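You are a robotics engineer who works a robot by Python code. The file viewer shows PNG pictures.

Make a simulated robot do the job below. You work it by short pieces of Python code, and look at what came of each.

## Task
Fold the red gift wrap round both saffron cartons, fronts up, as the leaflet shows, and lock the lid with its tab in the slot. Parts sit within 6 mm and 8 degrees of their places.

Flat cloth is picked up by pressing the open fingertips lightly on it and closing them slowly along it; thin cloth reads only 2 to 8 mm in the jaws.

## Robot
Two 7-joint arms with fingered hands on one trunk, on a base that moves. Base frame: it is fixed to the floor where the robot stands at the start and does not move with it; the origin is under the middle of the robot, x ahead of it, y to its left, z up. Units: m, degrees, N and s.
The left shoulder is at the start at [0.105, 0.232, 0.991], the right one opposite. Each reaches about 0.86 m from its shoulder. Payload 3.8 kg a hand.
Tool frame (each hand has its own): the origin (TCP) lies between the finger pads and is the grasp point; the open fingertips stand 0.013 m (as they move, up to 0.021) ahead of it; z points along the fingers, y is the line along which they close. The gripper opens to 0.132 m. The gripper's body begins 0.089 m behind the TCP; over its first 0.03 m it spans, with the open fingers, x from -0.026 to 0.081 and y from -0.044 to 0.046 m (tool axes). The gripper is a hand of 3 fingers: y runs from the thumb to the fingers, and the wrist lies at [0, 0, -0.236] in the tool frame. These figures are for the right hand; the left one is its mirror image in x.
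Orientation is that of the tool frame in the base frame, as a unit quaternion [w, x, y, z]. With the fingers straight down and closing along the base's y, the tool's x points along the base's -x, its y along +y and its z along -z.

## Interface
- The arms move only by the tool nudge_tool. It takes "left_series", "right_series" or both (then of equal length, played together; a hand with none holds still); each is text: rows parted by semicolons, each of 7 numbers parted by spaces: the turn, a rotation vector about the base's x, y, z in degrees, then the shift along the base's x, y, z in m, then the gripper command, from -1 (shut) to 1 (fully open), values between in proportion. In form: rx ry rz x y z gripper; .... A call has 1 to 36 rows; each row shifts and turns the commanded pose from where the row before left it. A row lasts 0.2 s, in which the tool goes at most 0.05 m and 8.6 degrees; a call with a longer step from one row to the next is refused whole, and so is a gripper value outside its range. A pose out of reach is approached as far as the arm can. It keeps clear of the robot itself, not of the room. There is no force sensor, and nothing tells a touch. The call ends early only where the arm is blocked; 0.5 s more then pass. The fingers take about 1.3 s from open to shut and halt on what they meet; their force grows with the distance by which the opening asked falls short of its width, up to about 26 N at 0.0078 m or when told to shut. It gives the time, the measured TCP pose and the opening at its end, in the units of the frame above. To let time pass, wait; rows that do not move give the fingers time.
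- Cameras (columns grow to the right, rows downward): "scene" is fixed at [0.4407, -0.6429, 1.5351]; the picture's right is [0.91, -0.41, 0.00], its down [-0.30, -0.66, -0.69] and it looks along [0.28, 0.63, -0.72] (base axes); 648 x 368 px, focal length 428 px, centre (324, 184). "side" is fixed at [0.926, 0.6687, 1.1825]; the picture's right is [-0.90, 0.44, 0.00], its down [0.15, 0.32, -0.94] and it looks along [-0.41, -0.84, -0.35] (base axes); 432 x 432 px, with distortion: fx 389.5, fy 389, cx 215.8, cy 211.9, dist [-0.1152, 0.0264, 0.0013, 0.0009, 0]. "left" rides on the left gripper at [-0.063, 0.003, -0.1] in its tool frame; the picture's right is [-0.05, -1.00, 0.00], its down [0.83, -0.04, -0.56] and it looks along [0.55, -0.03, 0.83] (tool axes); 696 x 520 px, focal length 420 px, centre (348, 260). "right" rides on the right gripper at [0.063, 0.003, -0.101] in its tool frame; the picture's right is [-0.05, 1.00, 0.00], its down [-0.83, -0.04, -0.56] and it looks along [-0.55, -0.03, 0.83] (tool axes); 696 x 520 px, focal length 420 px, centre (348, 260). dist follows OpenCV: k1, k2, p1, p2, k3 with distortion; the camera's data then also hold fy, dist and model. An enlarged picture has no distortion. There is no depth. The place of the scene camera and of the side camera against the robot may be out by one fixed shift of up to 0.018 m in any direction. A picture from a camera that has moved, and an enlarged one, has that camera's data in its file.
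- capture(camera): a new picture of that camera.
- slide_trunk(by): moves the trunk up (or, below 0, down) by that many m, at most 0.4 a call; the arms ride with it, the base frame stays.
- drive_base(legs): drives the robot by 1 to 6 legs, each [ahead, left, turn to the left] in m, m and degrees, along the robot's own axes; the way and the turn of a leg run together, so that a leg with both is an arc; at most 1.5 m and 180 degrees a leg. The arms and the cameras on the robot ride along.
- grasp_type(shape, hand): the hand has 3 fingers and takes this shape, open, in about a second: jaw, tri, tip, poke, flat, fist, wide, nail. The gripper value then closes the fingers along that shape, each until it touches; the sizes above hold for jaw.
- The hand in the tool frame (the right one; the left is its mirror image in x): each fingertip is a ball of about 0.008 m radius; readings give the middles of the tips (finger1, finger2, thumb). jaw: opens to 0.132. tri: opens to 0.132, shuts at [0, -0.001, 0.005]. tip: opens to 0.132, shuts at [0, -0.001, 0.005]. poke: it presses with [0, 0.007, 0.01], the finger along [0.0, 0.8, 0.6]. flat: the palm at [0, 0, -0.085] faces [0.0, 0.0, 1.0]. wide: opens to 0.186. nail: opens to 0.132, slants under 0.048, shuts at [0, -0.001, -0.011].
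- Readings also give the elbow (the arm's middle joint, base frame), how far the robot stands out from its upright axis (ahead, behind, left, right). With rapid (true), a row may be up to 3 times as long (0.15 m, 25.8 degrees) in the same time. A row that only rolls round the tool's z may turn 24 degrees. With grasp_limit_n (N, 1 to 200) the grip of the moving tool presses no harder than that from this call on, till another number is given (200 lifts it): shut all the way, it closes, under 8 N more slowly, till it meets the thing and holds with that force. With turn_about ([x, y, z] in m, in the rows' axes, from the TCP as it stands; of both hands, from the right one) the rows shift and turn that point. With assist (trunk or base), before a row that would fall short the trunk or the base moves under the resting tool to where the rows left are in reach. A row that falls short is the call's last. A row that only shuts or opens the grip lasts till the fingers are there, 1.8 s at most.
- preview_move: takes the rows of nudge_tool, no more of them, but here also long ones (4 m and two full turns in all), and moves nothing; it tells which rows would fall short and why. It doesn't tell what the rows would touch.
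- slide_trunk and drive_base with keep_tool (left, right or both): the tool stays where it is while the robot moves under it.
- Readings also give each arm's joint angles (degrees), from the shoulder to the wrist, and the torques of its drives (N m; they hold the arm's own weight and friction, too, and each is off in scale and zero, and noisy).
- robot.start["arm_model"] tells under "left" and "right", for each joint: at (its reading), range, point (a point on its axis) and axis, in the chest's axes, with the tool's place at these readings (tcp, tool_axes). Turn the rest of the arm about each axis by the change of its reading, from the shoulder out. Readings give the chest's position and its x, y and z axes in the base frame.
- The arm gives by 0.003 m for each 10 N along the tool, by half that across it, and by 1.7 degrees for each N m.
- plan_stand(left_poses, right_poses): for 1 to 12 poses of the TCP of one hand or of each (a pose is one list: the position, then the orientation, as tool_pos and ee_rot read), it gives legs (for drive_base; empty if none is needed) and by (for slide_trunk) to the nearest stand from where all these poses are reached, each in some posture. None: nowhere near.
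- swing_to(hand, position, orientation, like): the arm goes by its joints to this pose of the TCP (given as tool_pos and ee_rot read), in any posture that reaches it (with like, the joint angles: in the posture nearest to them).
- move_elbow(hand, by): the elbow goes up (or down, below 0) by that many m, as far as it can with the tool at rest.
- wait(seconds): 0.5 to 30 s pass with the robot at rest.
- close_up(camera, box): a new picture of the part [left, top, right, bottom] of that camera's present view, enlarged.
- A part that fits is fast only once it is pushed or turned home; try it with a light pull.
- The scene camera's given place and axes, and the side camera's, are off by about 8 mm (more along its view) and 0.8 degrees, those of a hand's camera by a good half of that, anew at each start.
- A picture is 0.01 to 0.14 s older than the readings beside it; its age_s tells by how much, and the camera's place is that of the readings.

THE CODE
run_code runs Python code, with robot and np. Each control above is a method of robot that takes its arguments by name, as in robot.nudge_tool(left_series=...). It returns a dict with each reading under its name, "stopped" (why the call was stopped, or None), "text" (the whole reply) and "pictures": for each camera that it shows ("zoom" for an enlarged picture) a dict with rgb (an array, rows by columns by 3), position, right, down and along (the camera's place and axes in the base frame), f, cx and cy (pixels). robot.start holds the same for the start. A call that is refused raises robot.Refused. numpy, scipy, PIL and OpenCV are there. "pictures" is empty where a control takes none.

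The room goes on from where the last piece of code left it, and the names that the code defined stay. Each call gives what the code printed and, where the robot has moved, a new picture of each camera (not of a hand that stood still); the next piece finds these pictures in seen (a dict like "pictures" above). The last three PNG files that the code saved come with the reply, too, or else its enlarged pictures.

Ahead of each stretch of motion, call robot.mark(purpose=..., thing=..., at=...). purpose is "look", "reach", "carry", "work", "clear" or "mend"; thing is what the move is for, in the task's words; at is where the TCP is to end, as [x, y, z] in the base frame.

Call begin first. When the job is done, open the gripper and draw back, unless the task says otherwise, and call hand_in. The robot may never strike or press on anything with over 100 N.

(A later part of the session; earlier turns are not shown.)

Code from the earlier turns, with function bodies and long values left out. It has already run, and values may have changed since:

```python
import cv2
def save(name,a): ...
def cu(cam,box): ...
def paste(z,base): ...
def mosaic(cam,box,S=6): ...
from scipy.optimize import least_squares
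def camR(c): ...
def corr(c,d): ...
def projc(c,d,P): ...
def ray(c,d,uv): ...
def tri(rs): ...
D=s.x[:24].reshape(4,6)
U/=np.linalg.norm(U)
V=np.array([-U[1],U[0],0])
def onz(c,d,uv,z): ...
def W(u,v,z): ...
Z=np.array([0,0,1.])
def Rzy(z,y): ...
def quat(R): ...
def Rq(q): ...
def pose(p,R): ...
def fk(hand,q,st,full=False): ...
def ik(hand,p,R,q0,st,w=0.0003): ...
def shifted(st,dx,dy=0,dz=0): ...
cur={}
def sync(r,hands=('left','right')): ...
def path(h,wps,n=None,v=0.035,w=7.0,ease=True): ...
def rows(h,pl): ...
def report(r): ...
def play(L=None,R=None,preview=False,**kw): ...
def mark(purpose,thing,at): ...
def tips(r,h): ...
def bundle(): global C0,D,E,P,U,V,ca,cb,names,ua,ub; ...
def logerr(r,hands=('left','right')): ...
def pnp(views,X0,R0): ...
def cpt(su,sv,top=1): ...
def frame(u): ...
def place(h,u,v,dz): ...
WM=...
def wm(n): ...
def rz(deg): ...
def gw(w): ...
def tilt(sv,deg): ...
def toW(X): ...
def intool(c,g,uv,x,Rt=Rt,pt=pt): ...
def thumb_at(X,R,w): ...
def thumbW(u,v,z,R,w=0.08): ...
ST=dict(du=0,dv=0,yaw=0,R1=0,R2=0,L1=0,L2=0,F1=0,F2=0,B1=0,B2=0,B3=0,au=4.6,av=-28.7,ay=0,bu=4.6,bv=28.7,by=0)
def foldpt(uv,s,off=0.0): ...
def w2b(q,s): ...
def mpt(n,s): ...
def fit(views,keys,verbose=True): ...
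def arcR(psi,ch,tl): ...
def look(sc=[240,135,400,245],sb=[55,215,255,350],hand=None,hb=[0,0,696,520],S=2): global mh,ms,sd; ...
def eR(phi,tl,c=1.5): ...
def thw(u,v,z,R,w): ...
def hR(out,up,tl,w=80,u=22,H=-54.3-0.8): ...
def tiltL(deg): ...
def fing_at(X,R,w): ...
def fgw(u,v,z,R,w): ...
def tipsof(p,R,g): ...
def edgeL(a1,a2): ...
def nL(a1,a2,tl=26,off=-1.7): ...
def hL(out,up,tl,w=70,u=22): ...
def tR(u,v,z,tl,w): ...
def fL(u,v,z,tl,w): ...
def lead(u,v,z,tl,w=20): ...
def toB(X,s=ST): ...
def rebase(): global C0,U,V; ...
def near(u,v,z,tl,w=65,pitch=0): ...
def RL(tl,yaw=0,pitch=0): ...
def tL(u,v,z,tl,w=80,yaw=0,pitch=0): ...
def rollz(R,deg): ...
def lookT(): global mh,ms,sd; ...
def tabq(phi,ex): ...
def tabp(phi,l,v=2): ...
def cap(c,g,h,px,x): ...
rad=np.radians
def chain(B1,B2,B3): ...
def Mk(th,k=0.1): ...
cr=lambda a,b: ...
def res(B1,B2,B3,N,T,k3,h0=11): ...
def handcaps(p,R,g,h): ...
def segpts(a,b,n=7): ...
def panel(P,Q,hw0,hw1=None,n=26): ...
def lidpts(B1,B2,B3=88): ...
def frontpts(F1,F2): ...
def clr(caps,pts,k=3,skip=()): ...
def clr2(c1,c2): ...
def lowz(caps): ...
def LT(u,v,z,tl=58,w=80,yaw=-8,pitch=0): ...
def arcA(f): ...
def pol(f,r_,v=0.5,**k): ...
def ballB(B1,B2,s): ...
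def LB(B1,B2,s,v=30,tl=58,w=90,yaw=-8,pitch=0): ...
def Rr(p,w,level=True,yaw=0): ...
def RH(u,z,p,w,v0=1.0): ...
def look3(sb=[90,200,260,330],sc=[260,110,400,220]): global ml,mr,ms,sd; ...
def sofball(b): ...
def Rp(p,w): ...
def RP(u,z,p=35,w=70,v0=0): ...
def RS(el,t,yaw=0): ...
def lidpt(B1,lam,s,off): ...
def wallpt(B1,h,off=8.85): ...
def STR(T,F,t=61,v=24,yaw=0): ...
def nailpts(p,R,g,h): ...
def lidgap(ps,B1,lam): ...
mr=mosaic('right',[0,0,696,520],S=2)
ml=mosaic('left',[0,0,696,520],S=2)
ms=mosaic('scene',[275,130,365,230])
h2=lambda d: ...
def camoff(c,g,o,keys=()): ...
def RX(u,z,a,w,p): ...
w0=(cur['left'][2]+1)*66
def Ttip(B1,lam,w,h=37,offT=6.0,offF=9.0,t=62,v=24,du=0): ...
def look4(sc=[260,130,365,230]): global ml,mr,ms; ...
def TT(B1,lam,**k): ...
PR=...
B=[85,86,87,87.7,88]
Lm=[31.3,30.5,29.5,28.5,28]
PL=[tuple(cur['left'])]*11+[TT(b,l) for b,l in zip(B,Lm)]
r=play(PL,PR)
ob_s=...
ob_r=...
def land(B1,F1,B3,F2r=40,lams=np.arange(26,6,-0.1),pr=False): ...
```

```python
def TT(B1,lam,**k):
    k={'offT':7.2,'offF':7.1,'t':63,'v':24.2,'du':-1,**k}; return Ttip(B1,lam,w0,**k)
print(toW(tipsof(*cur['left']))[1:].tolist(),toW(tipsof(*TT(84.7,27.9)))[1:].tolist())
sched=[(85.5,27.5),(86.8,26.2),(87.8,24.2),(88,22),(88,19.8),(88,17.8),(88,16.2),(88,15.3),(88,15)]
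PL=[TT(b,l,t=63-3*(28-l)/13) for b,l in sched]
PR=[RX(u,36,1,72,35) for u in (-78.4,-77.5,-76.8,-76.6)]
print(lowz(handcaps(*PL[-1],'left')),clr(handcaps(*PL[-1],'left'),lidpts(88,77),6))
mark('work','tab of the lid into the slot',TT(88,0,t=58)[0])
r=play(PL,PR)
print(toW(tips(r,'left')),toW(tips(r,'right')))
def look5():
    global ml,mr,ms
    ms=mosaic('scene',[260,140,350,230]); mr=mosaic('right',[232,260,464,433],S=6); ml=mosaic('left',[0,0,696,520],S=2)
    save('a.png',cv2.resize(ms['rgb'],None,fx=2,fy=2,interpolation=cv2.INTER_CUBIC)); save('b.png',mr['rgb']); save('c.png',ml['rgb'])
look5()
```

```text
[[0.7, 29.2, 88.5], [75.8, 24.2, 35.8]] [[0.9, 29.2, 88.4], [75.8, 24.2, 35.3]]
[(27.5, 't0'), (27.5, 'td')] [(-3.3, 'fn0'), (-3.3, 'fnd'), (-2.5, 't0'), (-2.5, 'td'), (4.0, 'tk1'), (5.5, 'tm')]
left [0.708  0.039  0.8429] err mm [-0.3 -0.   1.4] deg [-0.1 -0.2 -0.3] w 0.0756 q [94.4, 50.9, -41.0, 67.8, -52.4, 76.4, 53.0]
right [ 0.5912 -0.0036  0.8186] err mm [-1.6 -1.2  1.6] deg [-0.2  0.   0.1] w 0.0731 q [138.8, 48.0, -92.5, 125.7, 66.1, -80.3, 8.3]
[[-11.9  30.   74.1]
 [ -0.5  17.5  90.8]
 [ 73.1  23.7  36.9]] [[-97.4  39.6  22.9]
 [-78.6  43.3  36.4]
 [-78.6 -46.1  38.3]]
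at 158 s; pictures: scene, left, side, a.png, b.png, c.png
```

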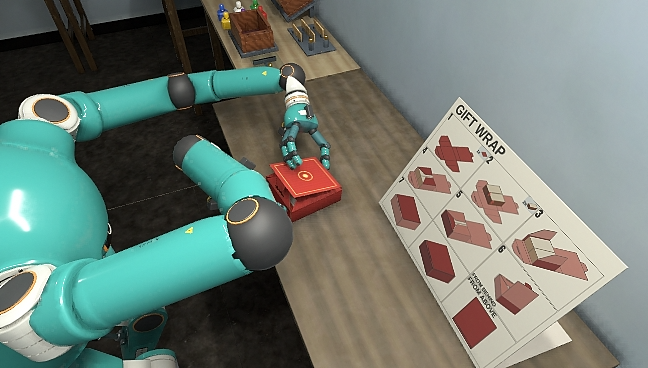

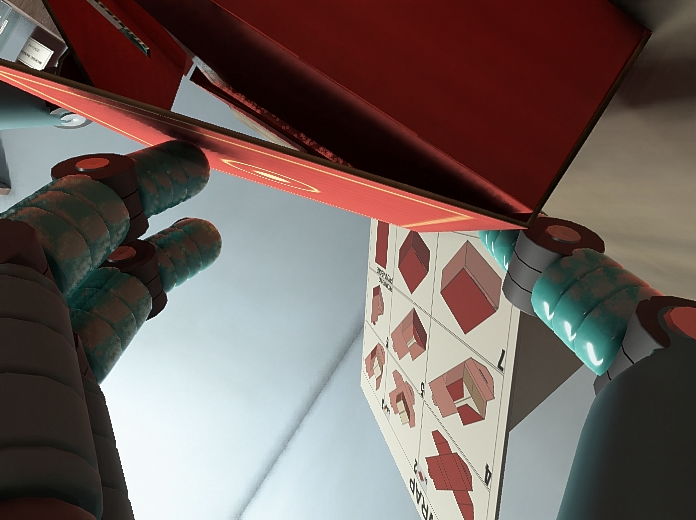

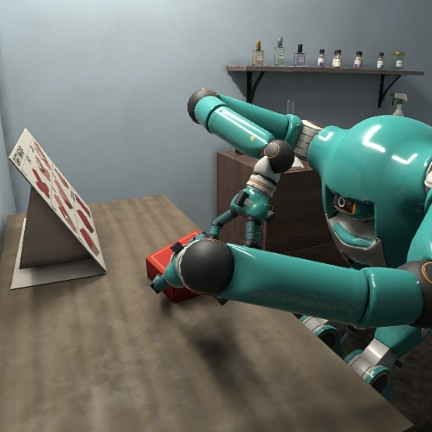

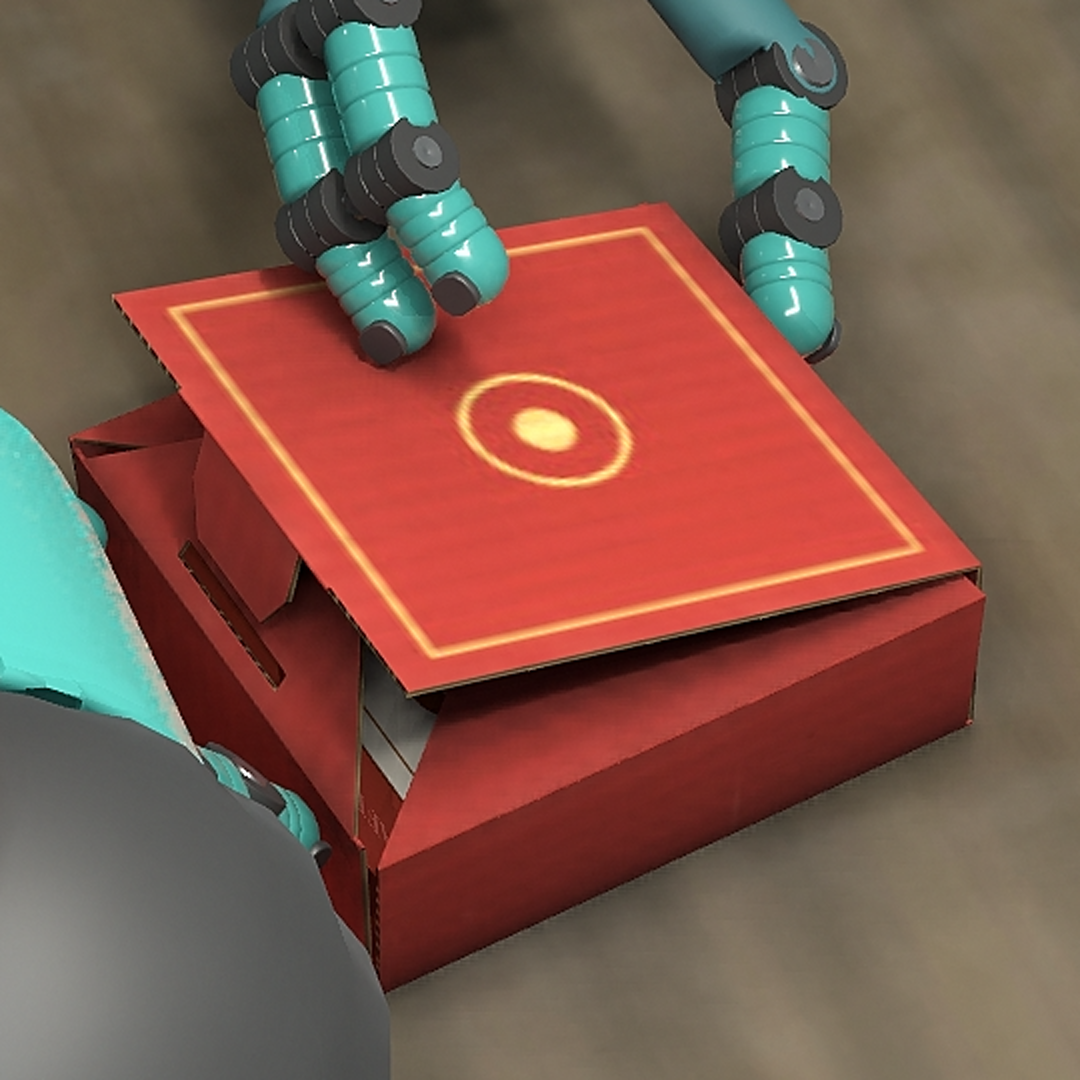

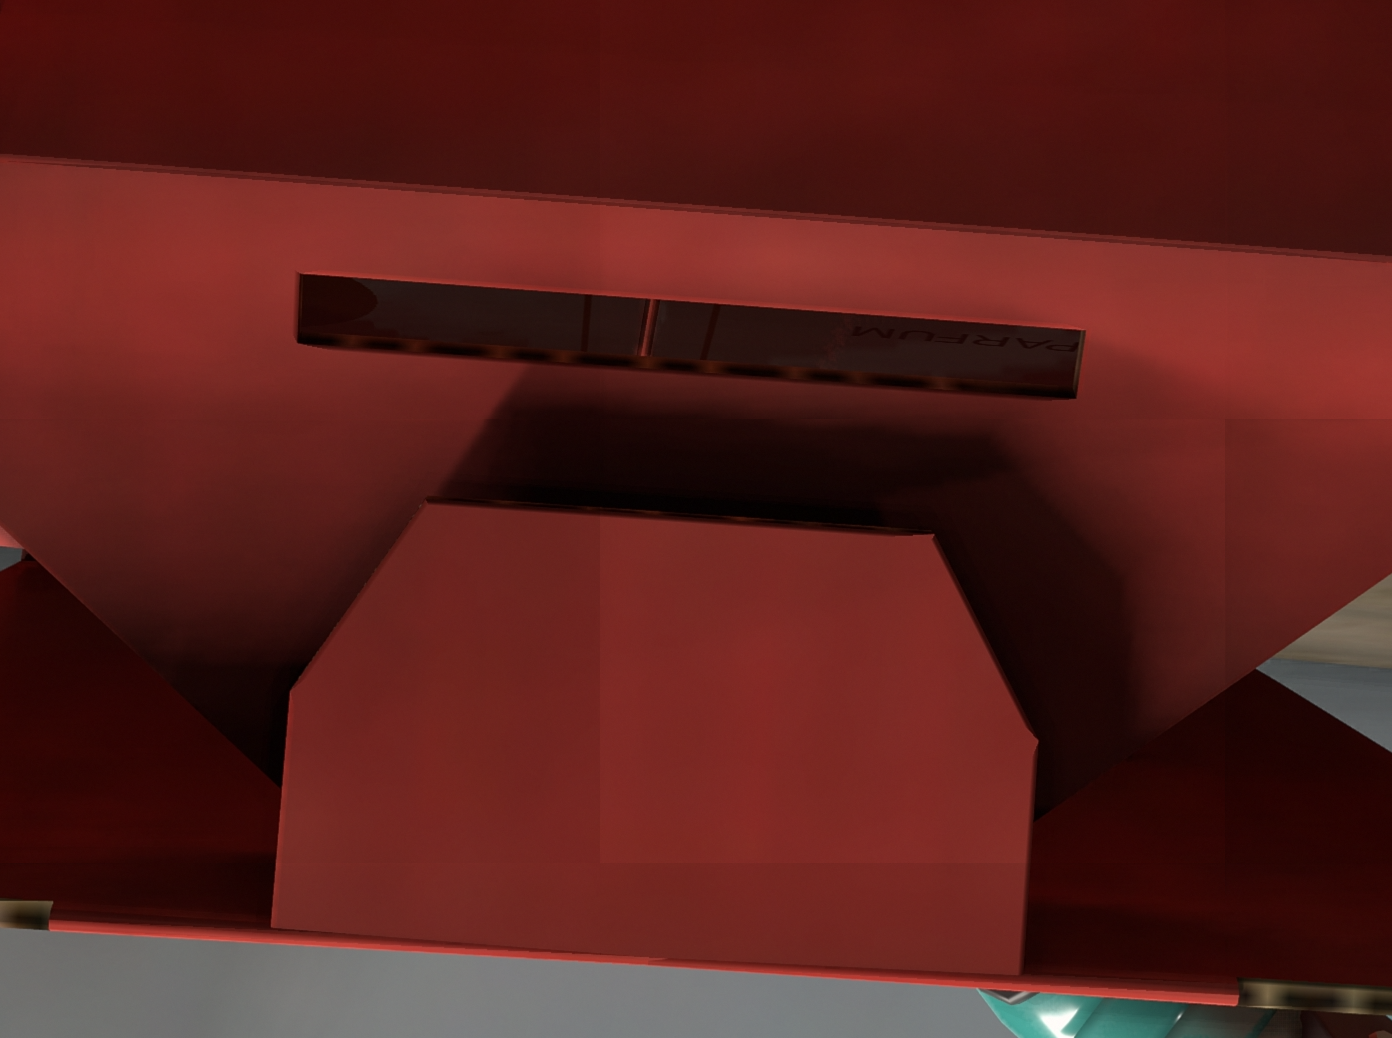

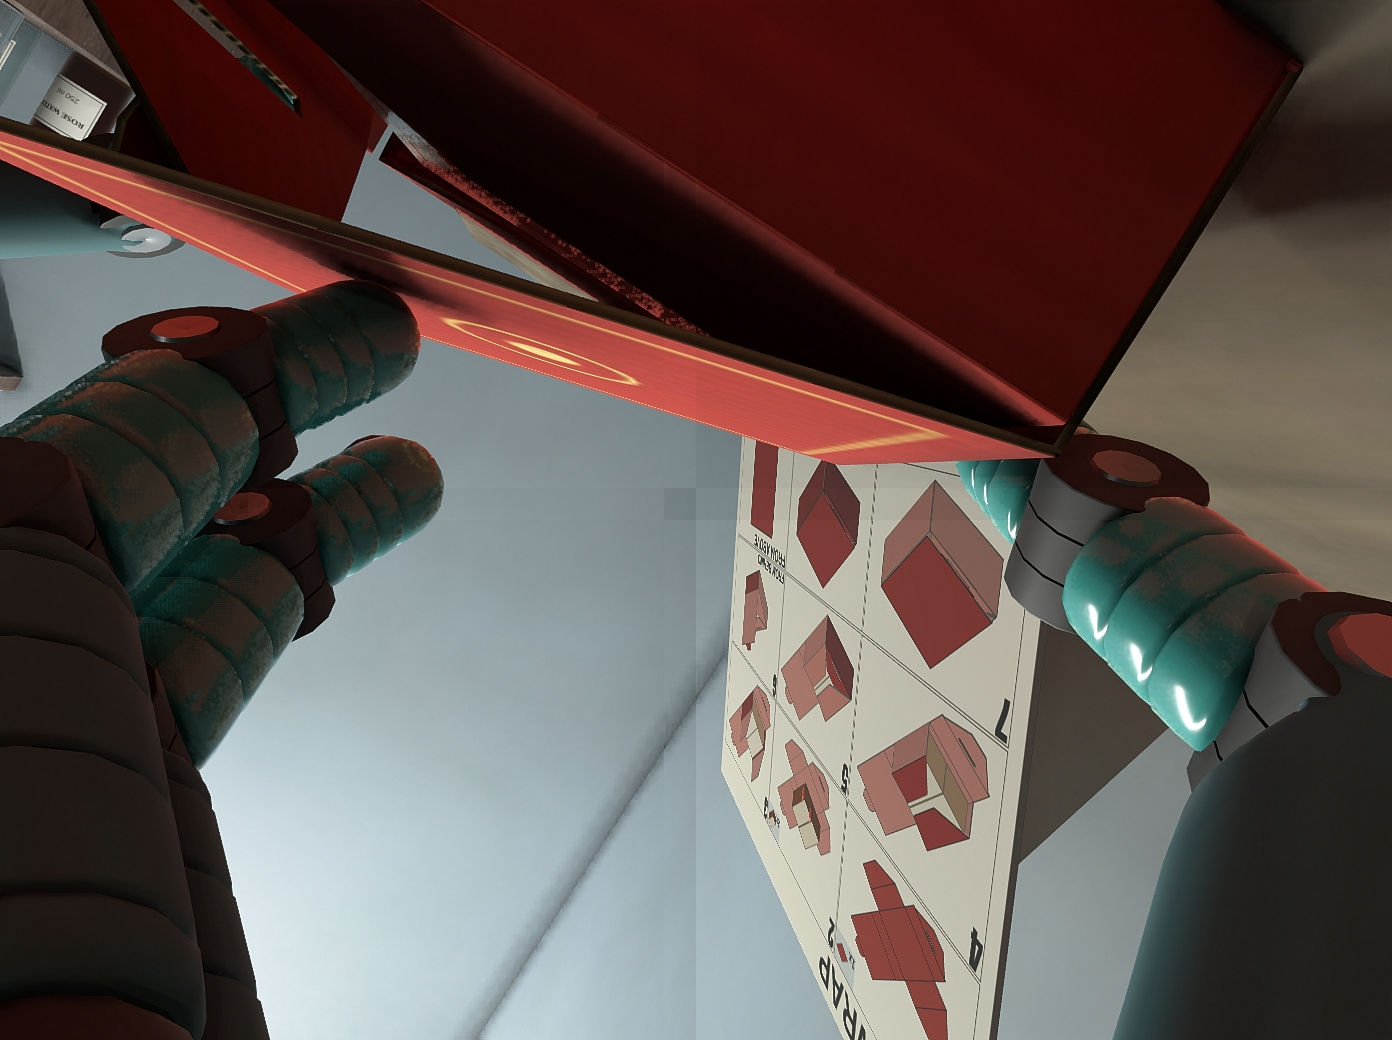

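```python
def fit2(ob_s,ob_r,keys):
    def f(x):
        s=dict(ST); s.update(zip(keys,x[3:])); d=(x[0]*U+x[1]*V+x[2]*Z)/1000
        a=(projc(ms,D[0],np.array([mpt(n,s) for n in ob_s]))-np.array(list(ob_s.values()))).ravel()
        b=(projc(mr,D[2],np.array([mpt(n,s)-d for n in ob_r]))-np.array(list(ob_r.values()))).ravel()*0.3*1260/mr['f']*2
        return np.r_[a,b,0.2*x[:3],0.02*(x[3:]-x0[3:])]
    x0=np.r_[0,0,0,[ST[k] for k in keys]]; s=least_squares(f,x0,loss='soft_l1',f_scale=1.5); ST.update(zip(keys,s.x[3:]))
    print('cam',np.round(s.x[:3],1),{k:round(float(ST[k]),1) for k in keys},'lam',round(180-ST['B1']-ST['B2'],1),'phi',round(180-ST['F1']-ST['F2'],1),'sum',round(ST['B1']+ST['F1'],1))
    n=2*len(ob_s); print(dict(zip(ob_s,np.round(s.fun[:n],1).reshape(-1,2).tolist()))); print(dict(zip(ob_r,np.round(s.fun[n:n+2*len(ob_r)],1).reshape(-1,2).tolist())))
def trip(ob_s,ob_r):
    out={}
    for n in ob_s:
        if n in ob_r:
            p1,v1=ray(ms,D[0],ob_s[n]); p2,v2=ray(mr,D[2],ob_r[n]); t=np.linalg.lstsq(np.c_[v1,-v2],p2-p1,rcond=None)[0]; out[n]=toW(p2+v2*t[1])[0].tolist()
    return out
ob_s=h2(dict(sLio=(177,553),sLoo=(191,541),sRio=(277,688),sRoo=(287,677),tRo=(262,622),tLo=(196,533),lidLo=(113,296),lidRo=(408,693),BwRo=(980,569),BwLo=(667,204),BR=(970,721),RwFo=(381,871),RwBo=(986,598),LwFo=(68,438),FwRo=(358,843),t1Ro=(288,600)))
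ob_r=dict(sRio=(298,272),sLio=(1086,330),sRoo=(297,343),sLoo=(1077,398),tRo=(427,502),tLo=(932,535),t1Ro=(292,692),t1Lo=(1035,741),t0Ro=(275,928),t0Lo=(1019,975))
ST.update(B1=88,B2=76,F1=88)
fit2(ob_s,ob_r,['du','dv','yaw','B1','B2','B3','R1','L1','F1','F2'])
print(trip(ob_s,ob_r)); print({n:toW(mpt(n,ST))[0].tolist() for n in ['sRio','sRoo','tRo','t1Ro']})
print(land(ST['B1'],ST['F1'],ST['B3'],43,np.arange(16,6,-0.1),pr=True))
```

```text
cam [-1.6 -0.9  0.9] {'du': -1.4, 'dv': -0.1, 'yaw': 0.8, 'B1': 88.6, 'B2': 76.3, 'B3': 87.6, 'R1': 84.3, 'L1': 83.6, 'F1': 89.7, 'F2': 39.7} lam 15.1 phi 50.7 sum 178.2
{'sLio': [0.4, 0.6], 'sLoo': [-1.7, -1.0], 'sRio': [-0.8, 0.9], 'sRoo': [-0.6, -1.4], 'tRo': [-0.9, 0.5], 'tLo': [0.8, 1.8], 'lidLo': [0.3, -0.6], 'lidRo': [0.4, -1.0], 'BwRo': [0.9, -3.5], 'BwLo': [0.1, -2.1], 'BR': [-0.1, 1.0], 'RwFo': [-0.2, -0.0], 'RwBo': [-0.2, 0.3], 'LwFo': [0.7, -0.6], 'FwRo': [1.7, 3.0], 't1Ro': [-0.9, 0.6]}
{'sRio': [1.7, 0.7], 'sLio': [-1.1, 0.3], 'sRoo': [1.2, -0.7], 'sLoo': [-1.2, -0.5], 'tRo': [-0.0, -1.8], 'tLo': [0.3, -1.1], 't1Ro': [0.0, -0.4], 't1Lo': [0.3, -0.0], 't0Ro': [-0.8, 2.5], 't0Lo': [-0.1, 2.8]}
{'sLio': [-65.3, 20.1, 47.2], 'sLoo': [-62.4, 20.3, 50.1], 'sRio': [-64.3, -20.8, 47.0], 'sRoo': [-62.1, -20.6, 50.2], 'tRo': [-62.9, -13.1, 58.1], 'tLo': [-63.7, 12.6, 58.0], 't1Ro': [-59.6, -19.0, 67.5]}
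{'sRio': [-64.9, -21.5, 47.7], 'sRoo': [-62.5, -21.4, 50.7], 'tRo': [-63.5, -14.0, 58.5], 't1Ro': [-60.4, -20.0, 68.2]}
16 phi 47.3 d 15.3 gap 7.1
15 phi 47.3 d 13.5 gap 5.7
14 phi 44.0 d 11.4 gap 5.0
13 phi 39.3 d 9.4 gap 4.3
12 phi 35.2 d 7.6 gap 3.2
11 phi 31.5 d 6.2 gap 1.7
10 phi 28.1 d 4.9 gap 0.1
(np.float64(9.9), np.float64(27.8), np.float64(4.8))
at 158 s; pictures: none, as the robot has not moved
```

```python
sched=[(88,14.4),(88,13.3),(88,12.3),(88,11.9)]
PL=[TT(b,l,t=60) for b,l in sched]
PR=[RX(u,36,1,72,35) for u in (-77.3,-78.0)]
r=play(PL,PR)
print(toW(tips(r,'left')),toW(tips(r,'right')))
def look6():
    global mr,ms
    ms=mosaic('scene',[260,140,350,230]); mr=mosaic('right',[232,260,464,433],S=6)
    save('a.png',cv2.resize(ms['rgb'],None,fx=2,fy=2,interpolation=cv2.INTER_CUBIC)); save('b.png',mr['rgb'])
    z=ms['rgb'][240:380,60:200]; save('c.png',cv2.resize(np.clip(z.astype(float)*1.6,0,255).astype(np.uint8),None,fx=7,fy=7,interpolation=cv2.INTER_CUBIC))
look6()
```

```text
left [0.7076 0.0394 0.8439] err mm [0.5 0.5 4.3] deg [-0.3  0.3 -0. ] w 0.0737 q [93.7, 51.6, -40.7, 69.8, -53.2, 74.7, 52.3]
right [ 0.5886 -0.0046  0.817 ] err mm [-2.8 -2.1  0. ] deg [-0.2  0.1 -0.1] w 0.0728 q [138.8, 47.9, -92.5, 125.9, 66.3, -80.4, 8.5]
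[[-11.5  30.2  72.9]
 [ -2.   17.8  90.3]
 [ 75.8  24.6  39.6]] [[-100.    38.9   21.3]
 [ -81.2   42.6   34.7]
 [ -81.4  -46.8   36.7]]
at 159 s; pictures: scene, side, a.png, b.png, c.png
```

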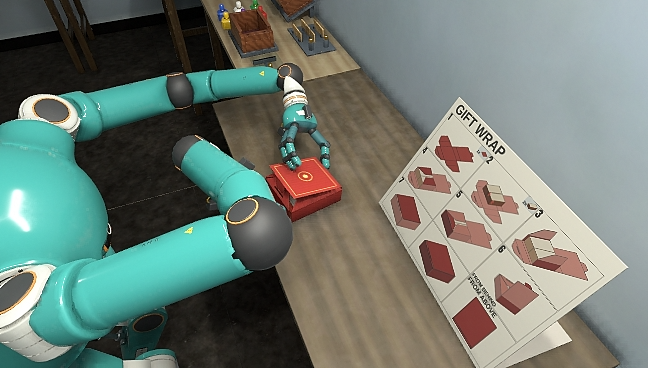

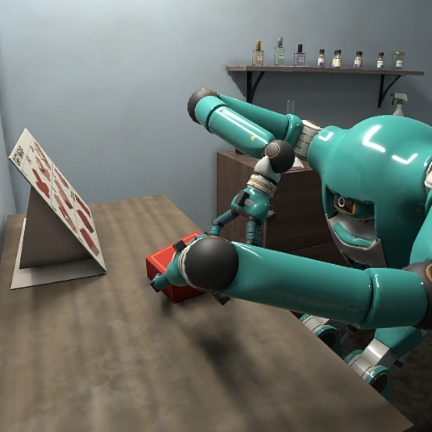

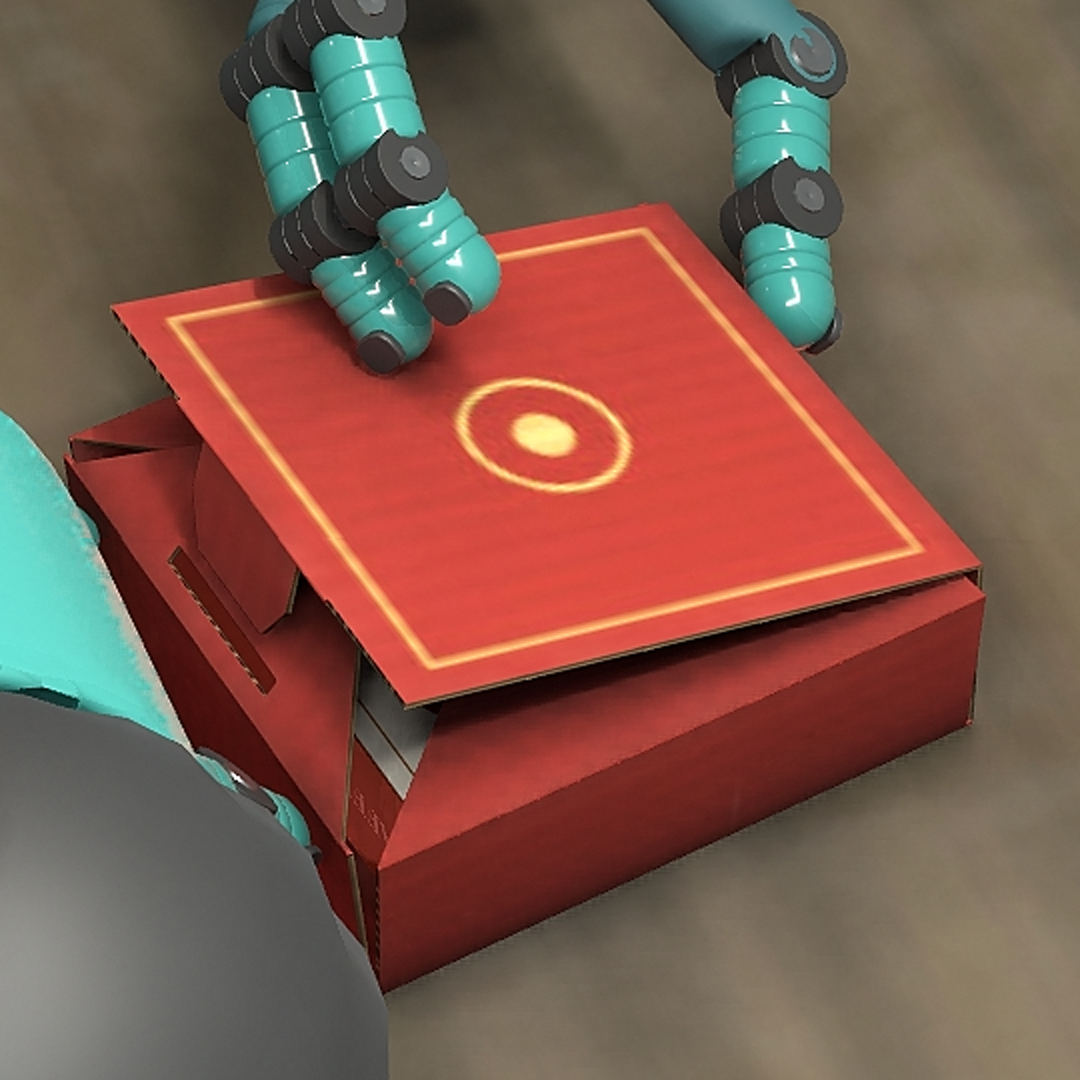

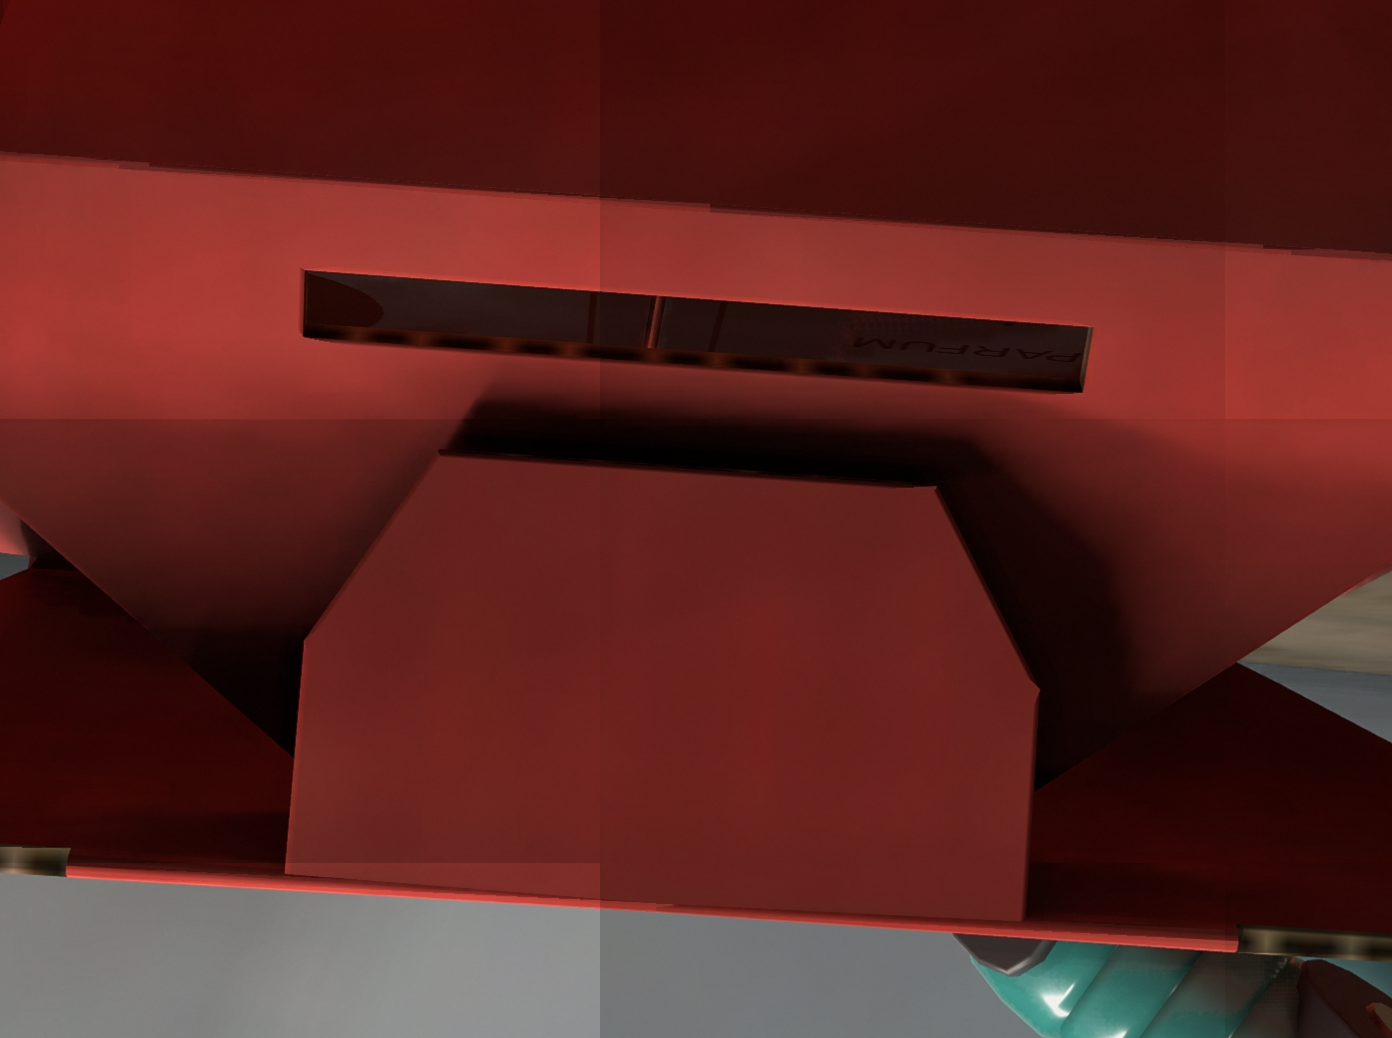

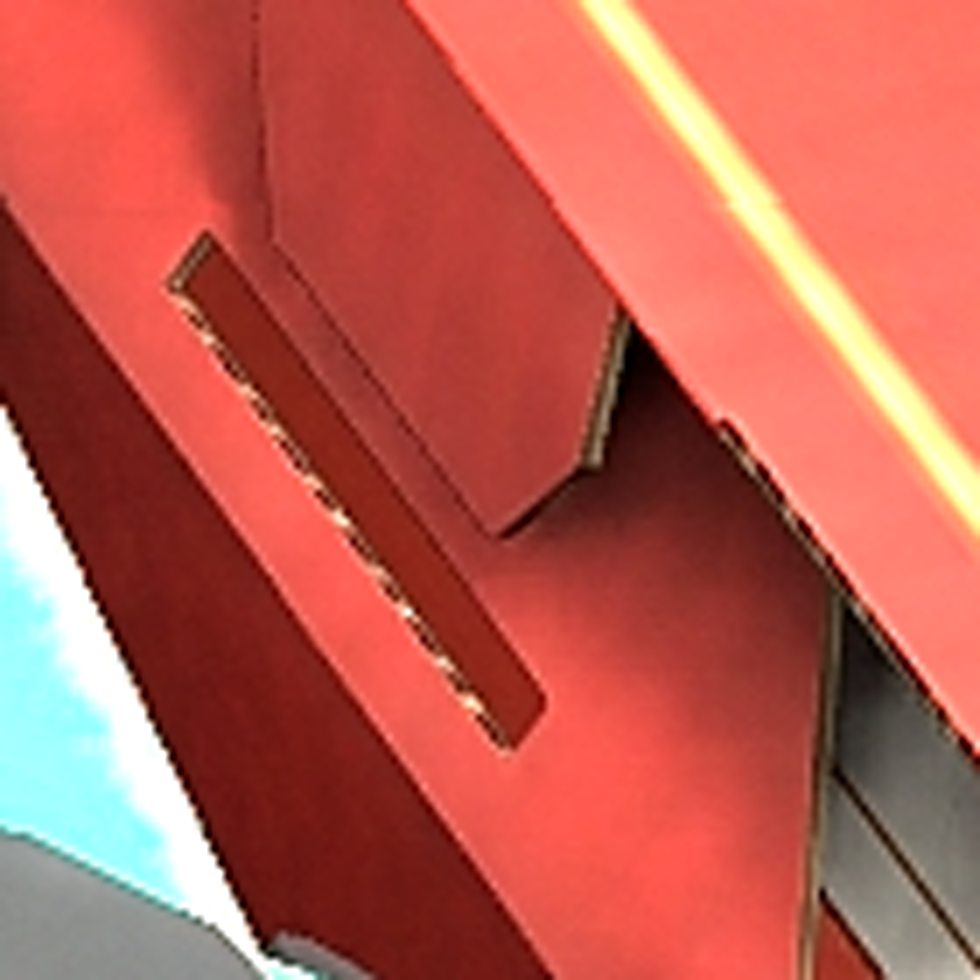

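```python
h7=lambda d:{k:(60+(v[0]+.5)/7-.5,240+(v[1]+.5)/7-.5) for k,v in d.items()}
ob_s={**h7(dict(sLio=(167,285),sLoo=(209,230),sRio=(508,752),sRoo=(548,705),tRo=(496,538),tLo=(273,240),t1Ro=(582,462))),
      **h2(dict(lidLo=(110,305),lidRo=(404,705),BwRo=(980,569),BwLo=(667,204),BR=(970,721),RwFo=(381,871),RwBo=(986,598),FwRo=(346,848),FwLo=(64,456)))}
ob_r=dict(sRio=(302,269),sLio=(1093,327),sRoo=(302,336),sLoo=(1083,392),tRo=(441,455),tLo=(936,488),t1Ro=(306,640),t1Lo=(1038,690),t0Ro=(288,874),t0Lo=(1023,921))
fit2(ob_s,ob_r,['du','dv','yaw','B1','B2','B3','R1','F1','F2'])
print(trip(ob_s,ob_r)); print({n:toW(mpt(n,ST))[0].tolist() for n in ['sRio','sRoo','tRo','t1Ro']})
print(land(ST['B1'],ST['F1'],ST['B3'],40,np.arange(15,6,-0.1),pr=True))
print(r['left_joint torques'],r['right_joint torques'],r['chest position'],r['robot x, y, heading'])
```

```text
cam [-0.6  0.1  1.4] {'du': -1.3, 'dv': -0.3, 'yaw': 0.8, 'B1': 89.1, 'B2': 77.0, 'B3': 88.5, 'R1': 84.6, 'F1': 86.0, 'F2': 46.1} lam 13.9 phi 47.9 sum 175.1
{'sLio': [-0.2, -0.6], 'sLoo': [-0.9, -0.4], 'sRio': [-0.3, 0.6], 'sRoo': [-0.5, -0.3], 'tRo': [-0.4, 0.5], 'tLo': [0.2, -0.2], 't1Ro': [-0.7, 0.8], 'lidLo': [0.5, 0.9], 'lidRo': [0.3, -0.7], 'BwRo': [0.5, -2.8], 'BwLo': [0.1, -1.6], 'BR': [0.4, 1.3], 'RwFo': [-0.2, -0.3], 'RwBo': [0.1, 0.4], 'FwRo': [1.3, 3.7], 'FwLo': [-0.1, -0.9]}
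{'sRio': [2.2, 0.2], 'sLio': [-0.7, 0.1], 'sRoo': [1.5, -0.3], 'sLoo': [-0.7, -0.2], 'tRo': [-0.4, -2.2], 'tLo': [-0.0, -1.5], 't1Ro': [0.1, -0.1], 't1Lo': [0.0, -0.1], 't0Ro': [-0.6, 2.9], 't0Lo': [-0.2, 3.2]}
{'sLio': [-67.7, 19.2, 46.1], 'sLoo': [-64.8, 19.3, 48.9], 'sRio': [-67.3, -22.0, 46.2], 'sRoo': [-64.7, -21.8, 49.1], 'tRo': [-63.5, -14.1, 54.5], 'tLo': [-64.1, 11.7, 54.4], 't1Ro': [-60.5, -20.2, 63.9]}
{'sRio': [-67.3, -21.5, 47.5], 'sRoo': [-64.8, -21.5, 50.3], 'tRo': [-63.8, -14.1, 55.5], 't1Ro': [-61.0, -20.0, 65.3]}
15 phi 52.4 d 15.6 gap 2.5
14 phi 46.0 d 13.5 gap 2.7
13 phi 40.8 d 11.5 gap 2.3
12 phi 36.5 d 9.9 gap 1.5
11 phi 32.7 d 8.4 gap 0.2
(np.float64(10.8), np.float64(31.9), np.float64(8.2))
[16.93, 5.14, 5.07, 2.44, 0.03, 0.69, -0.07] [13.97, 3.71, 6.35, -2.05, -1.11, -0.13, 0.15] [0.1523, 0.0006, 0.9842] [0.0914, 0.0011, -0.2]
at 159 s; pictures: none, as the robot has not moved
```

```python
PL=[TT(88,l,t=60) for l in (11.9,11.8,11.6,11.4)]
PR=[RX(u,36,1,72,35) for u in (-78.5,-79.0,-79.3)]
r=play(PL,PR)
print(toW(tips(r,'left')),toW(tips(r,'right')),r['left_joint torques'],r['right_joint torques'])
look6()
```

```text
left [0.7073 0.0397 0.8434] err mm [0.4 0.8 4.1] deg [-0.1  0.2 -0.2] w 0.0746 q [93.6, 51.8, -40.7, 70.2, -53.5, 74.5, 52.0]
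right [ 0.5888 -0.0038  0.8178] err mm [-1.3 -1.1  0.8] deg [-0.2 -0.1 -0. ] w 0.0719 q [138.8, 47.9, -92.5, 126.1, 66.2, -80.6, 8.7]
[[-11.8  30.7  72. ]
 [ -2.5  18.2  89.4]
 [ 75.7  24.8  39.5]] [[-99.6  39.6  22.1]
 [-81.5  42.9  36.5]
 [-81.1 -46.1  37.5]] [17.37, 4.62, 4.75, 2.12, 0.11, 0.92, -0.11] [13.37, 2.92, 5.93, -2.17, -1.01, 0.04, 0.13]
at 160 s; pictures: scene, side, a.png, b.png, c.png
```

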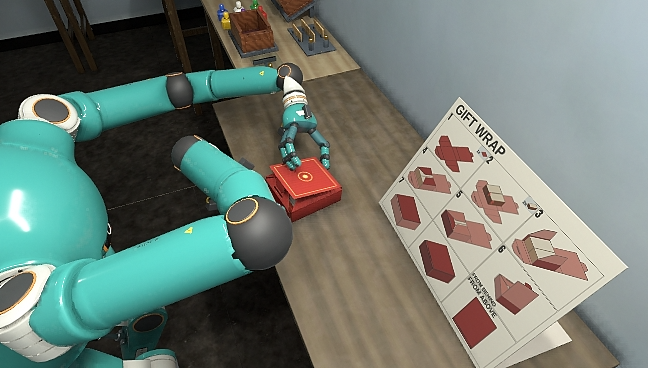

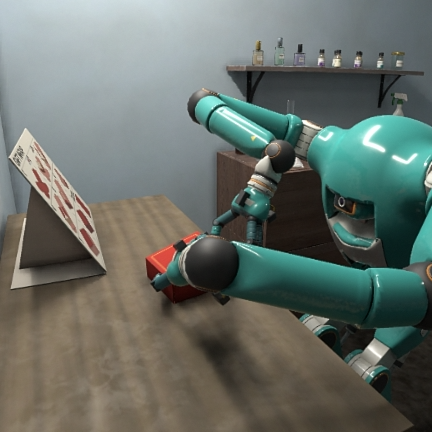

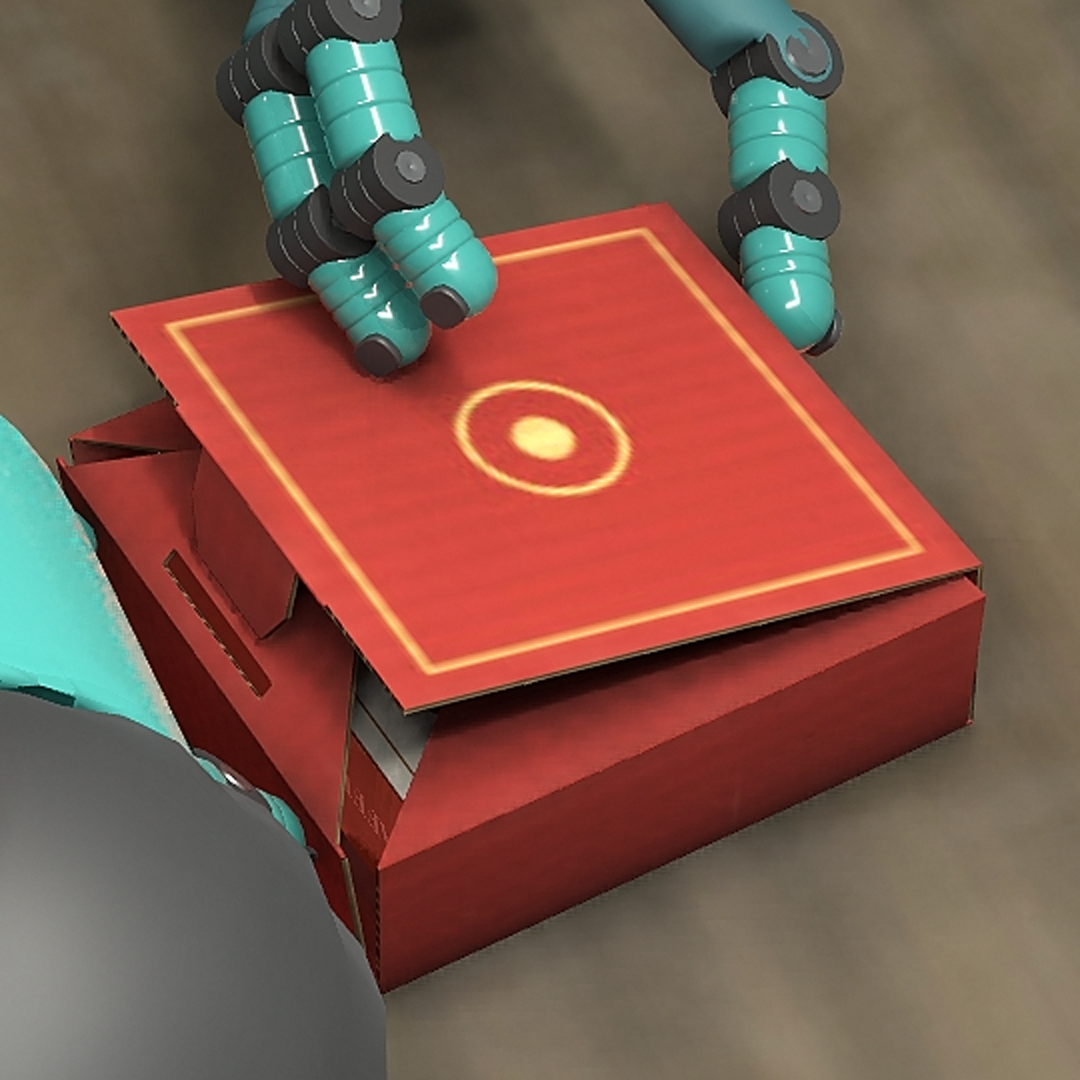

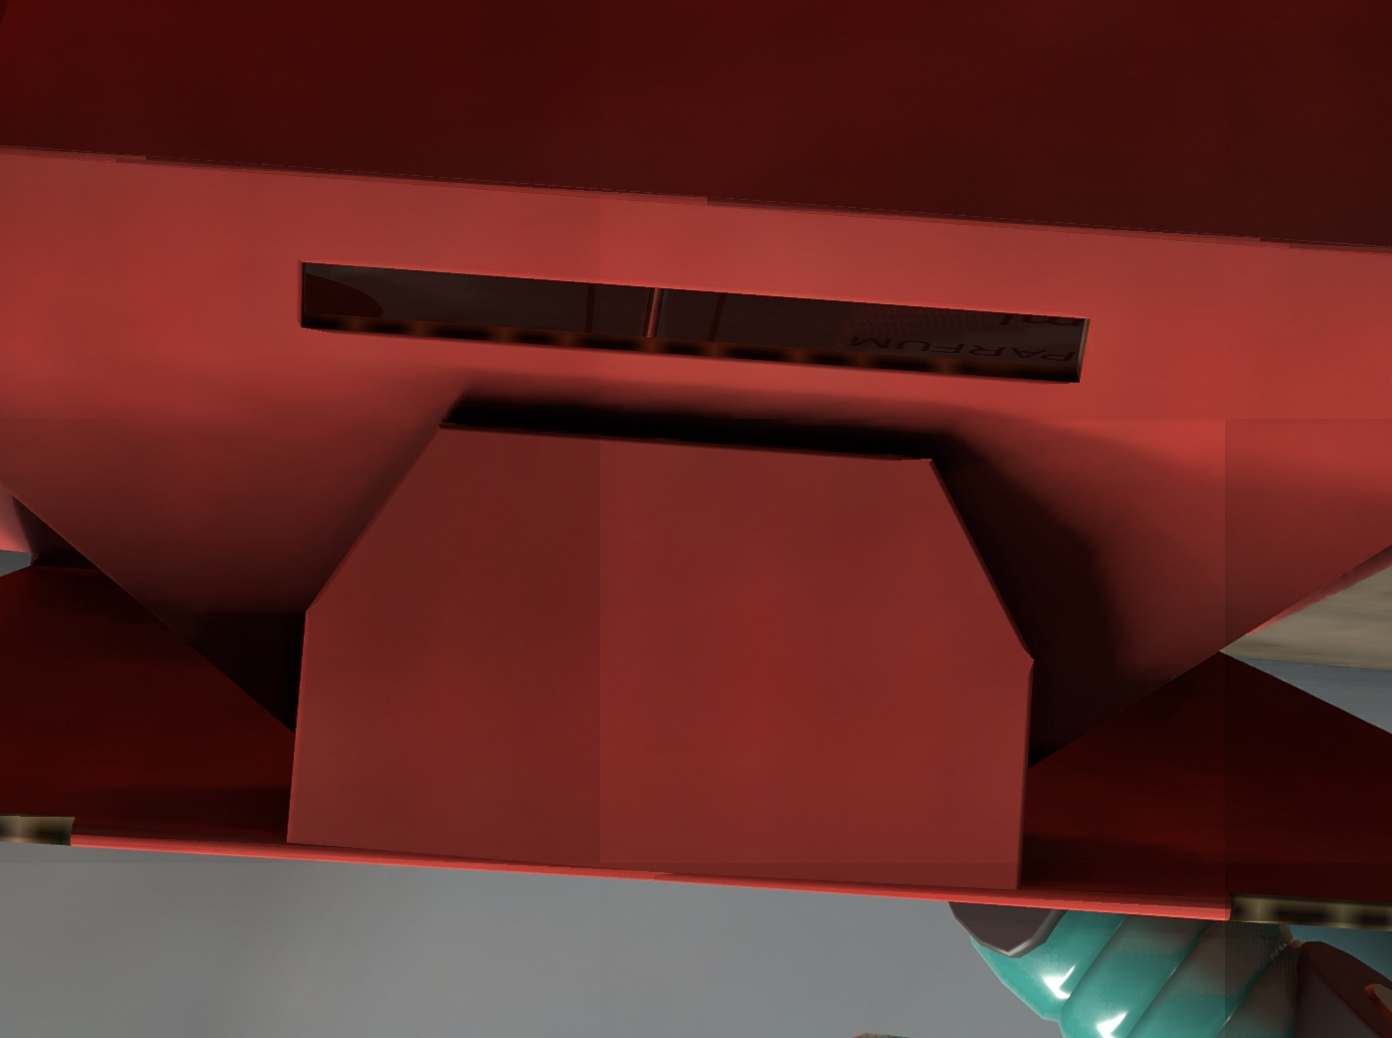

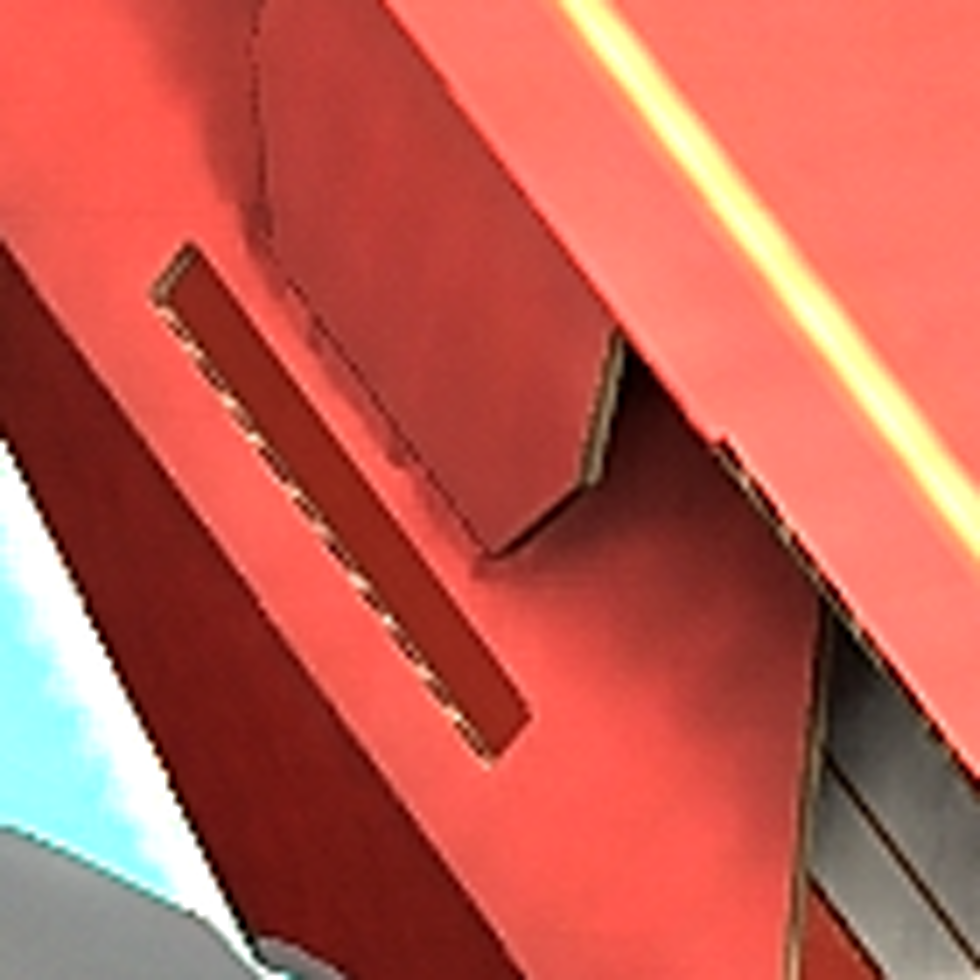

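```python
def ftip():
    P1,P2,P3,t,e=chain(ST['B1'],ST['B2'],88); q=foldpt(WM['FtL'],ST,-1.1)[[0,2]]-P2; return round(float(q@e),1),round(float(q@[e[1],-e[0]]),1)
print('before',ftip())
ob_s={**h7(dict(sLio=(150,294),sLoo=(191,240),sRio=(490,765),sRoo=(531,716),tRo=(490,558),tLo=(270,255),t1Ro=(579,480))),
      **h2(dict(lidLo=(109,312),lidRo=(403,711),BwRo=(980,569),BwLo=(667,204),BR=(970,721),RwFo=(381,871),RwBo=(986,598),FwRo=(340,852),FwLo=(58,459)))}
ob_r=dict(sRio=(300,261),sLio=(1090,319),sRoo=(301,327),sLoo=(1080,382),tRo=(442,428),tLo=(931,461),t1Ro=(308,611),t1Lo=(1033,660),t0Ro=(289,842),t0Lo=(1017,889))
fit2(ob_s,ob_r,['du','dv','yaw','B1','B2','B3','R1','F1','F2'])
print(trip(ob_s,ob_r)); print('now',ftip())
print(land(ST['B1'],ST['F1'],ST['B3'],40,np.arange(14,6,-0.1),pr=True))
for f in (86,87,88): print(f,land(ST['B1'],f,ST['B3'],40))
```

```text
before (113.1, 0.1)
cam [-0.1 -0.1  1.1] {'du': -1.3, 'dv': -0.3, 'yaw': 0.7, 'B1': 89.1, 'B2': 77.6, 'B3': 87.9, 'R1': 84.6, 'F1': 84.3, 'F2': 49.7} lam 13.2 phi 45.9 sum 173.5
{'sLio': [-0.4, -0.5], 'sLoo': [-0.7, -0.2], 'sRio': [-0.4, 0.3], 'sRoo': [-0.5, -0.3], 'tRo': [-0.1, 0.4], 'tLo': [0.2, 0.4], 't1Ro': [-0.8, 1.0], 'lidLo': [0.6, 0.3], 'lidRo': [0.1, -0.8], 'BwRo': [0.5, -2.8], 'BwLo': [0.1, -1.6], 'BR': [0.4, 1.3], 'RwFo': [-0.2, -0.3], 'RwBo': [0.1, 0.4], 'FwRo': [1.3, 3.3], 'FwLo': [0.0, -1.0]}
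{'sRio': [1.9, 0.4], 'sLio': [-0.8, -0.2], 'sRoo': [1.1, -0.2], 'sLoo': [-0.9, -0.3], 'tRo': [-0.7, -2.1], 'tLo': [0.1, -1.7], 't1Ro': [0.1, -0.0], 't1Lo': [-0.1, -0.1], 't0Ro': [-0.2, 3.1], 't0Lo': [0.1, 3.0]}
{'sLio': [-68.7, 19.5, 46.2], 'sLoo': [-65.9, 19.6, 48.9], 'sRio': [-68.4, -21.8, 46.2], 'sRoo': [-65.7, -21.6, 49.0], 'tRo': [-63.9, -13.9, 53.4], 'tLo': [-64.3, 12.0, 53.3], 't1Ro': [-60.8, -20.0, 62.8]}
now (113.1, 0.3)
14 phi 47.2 d 14.4 gap 1.8
13 phi 41.8 d 12.5 gap 1.6
12 phi 37.3 d 10.8 gap 0.8
(np.float64(11.2), np.float64(34.1), np.float64(9.6))
86 (np.float64(10.7), 31.6, np.float64(7.9))
87 (np.float64(10.4), 30.2, np.float64(6.8))
88 (np.float64(10.1), 28.8, np.float64(5.8))
at 160 s; pictures: none, as the robot has not moved
```

```python
PL=[TT(88,l,t=60) for l in (11.2,10.9,10.7,10.6)]
PR=[RX(u,36,1,72,35) for u in (-79.9,-80.5,-80.9)]
r=play(PL,PR)
print(toW(tips(r,'left')),toW(tips(r,'right')),r['left_joint torques'],r['right_joint torques'])
look6()
```

```text
left [0.7056 0.0403 0.8418] err mm [-1.1  1.5  3. ] deg [-0.3 -0.1 -0.1] w 0.0737 q [93.2, 52.1, -40.6, 71.3, -53.9, 73.7, 51.8]
right [ 0.5863 -0.0045  0.8171] err mm [-2.2 -1.6  0.1] deg [-0.3  0.  -0.1] w 0.0711 q [138.8, 47.8, -92.4, 126.4, 66.2, -80.7, 8.9]
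[[-13.6  31.4  69.6]
 [ -4.6  19.   87.3]
 [ 73.   25.7  39. ]] [[-102.2   39.2   21.3]
 [ -84.    42.4   35.7]
 [ -83.7  -46.5   36.9]] [17.25, 4.54, 4.85, 2.16, 0.24, 0.56, -0.01] [14.33, 2.72, 6.78, -2.22, -1.1, 0.25, 0.22]
at 161 s; pictures: scene, side, a.png, b.png, c.png
```

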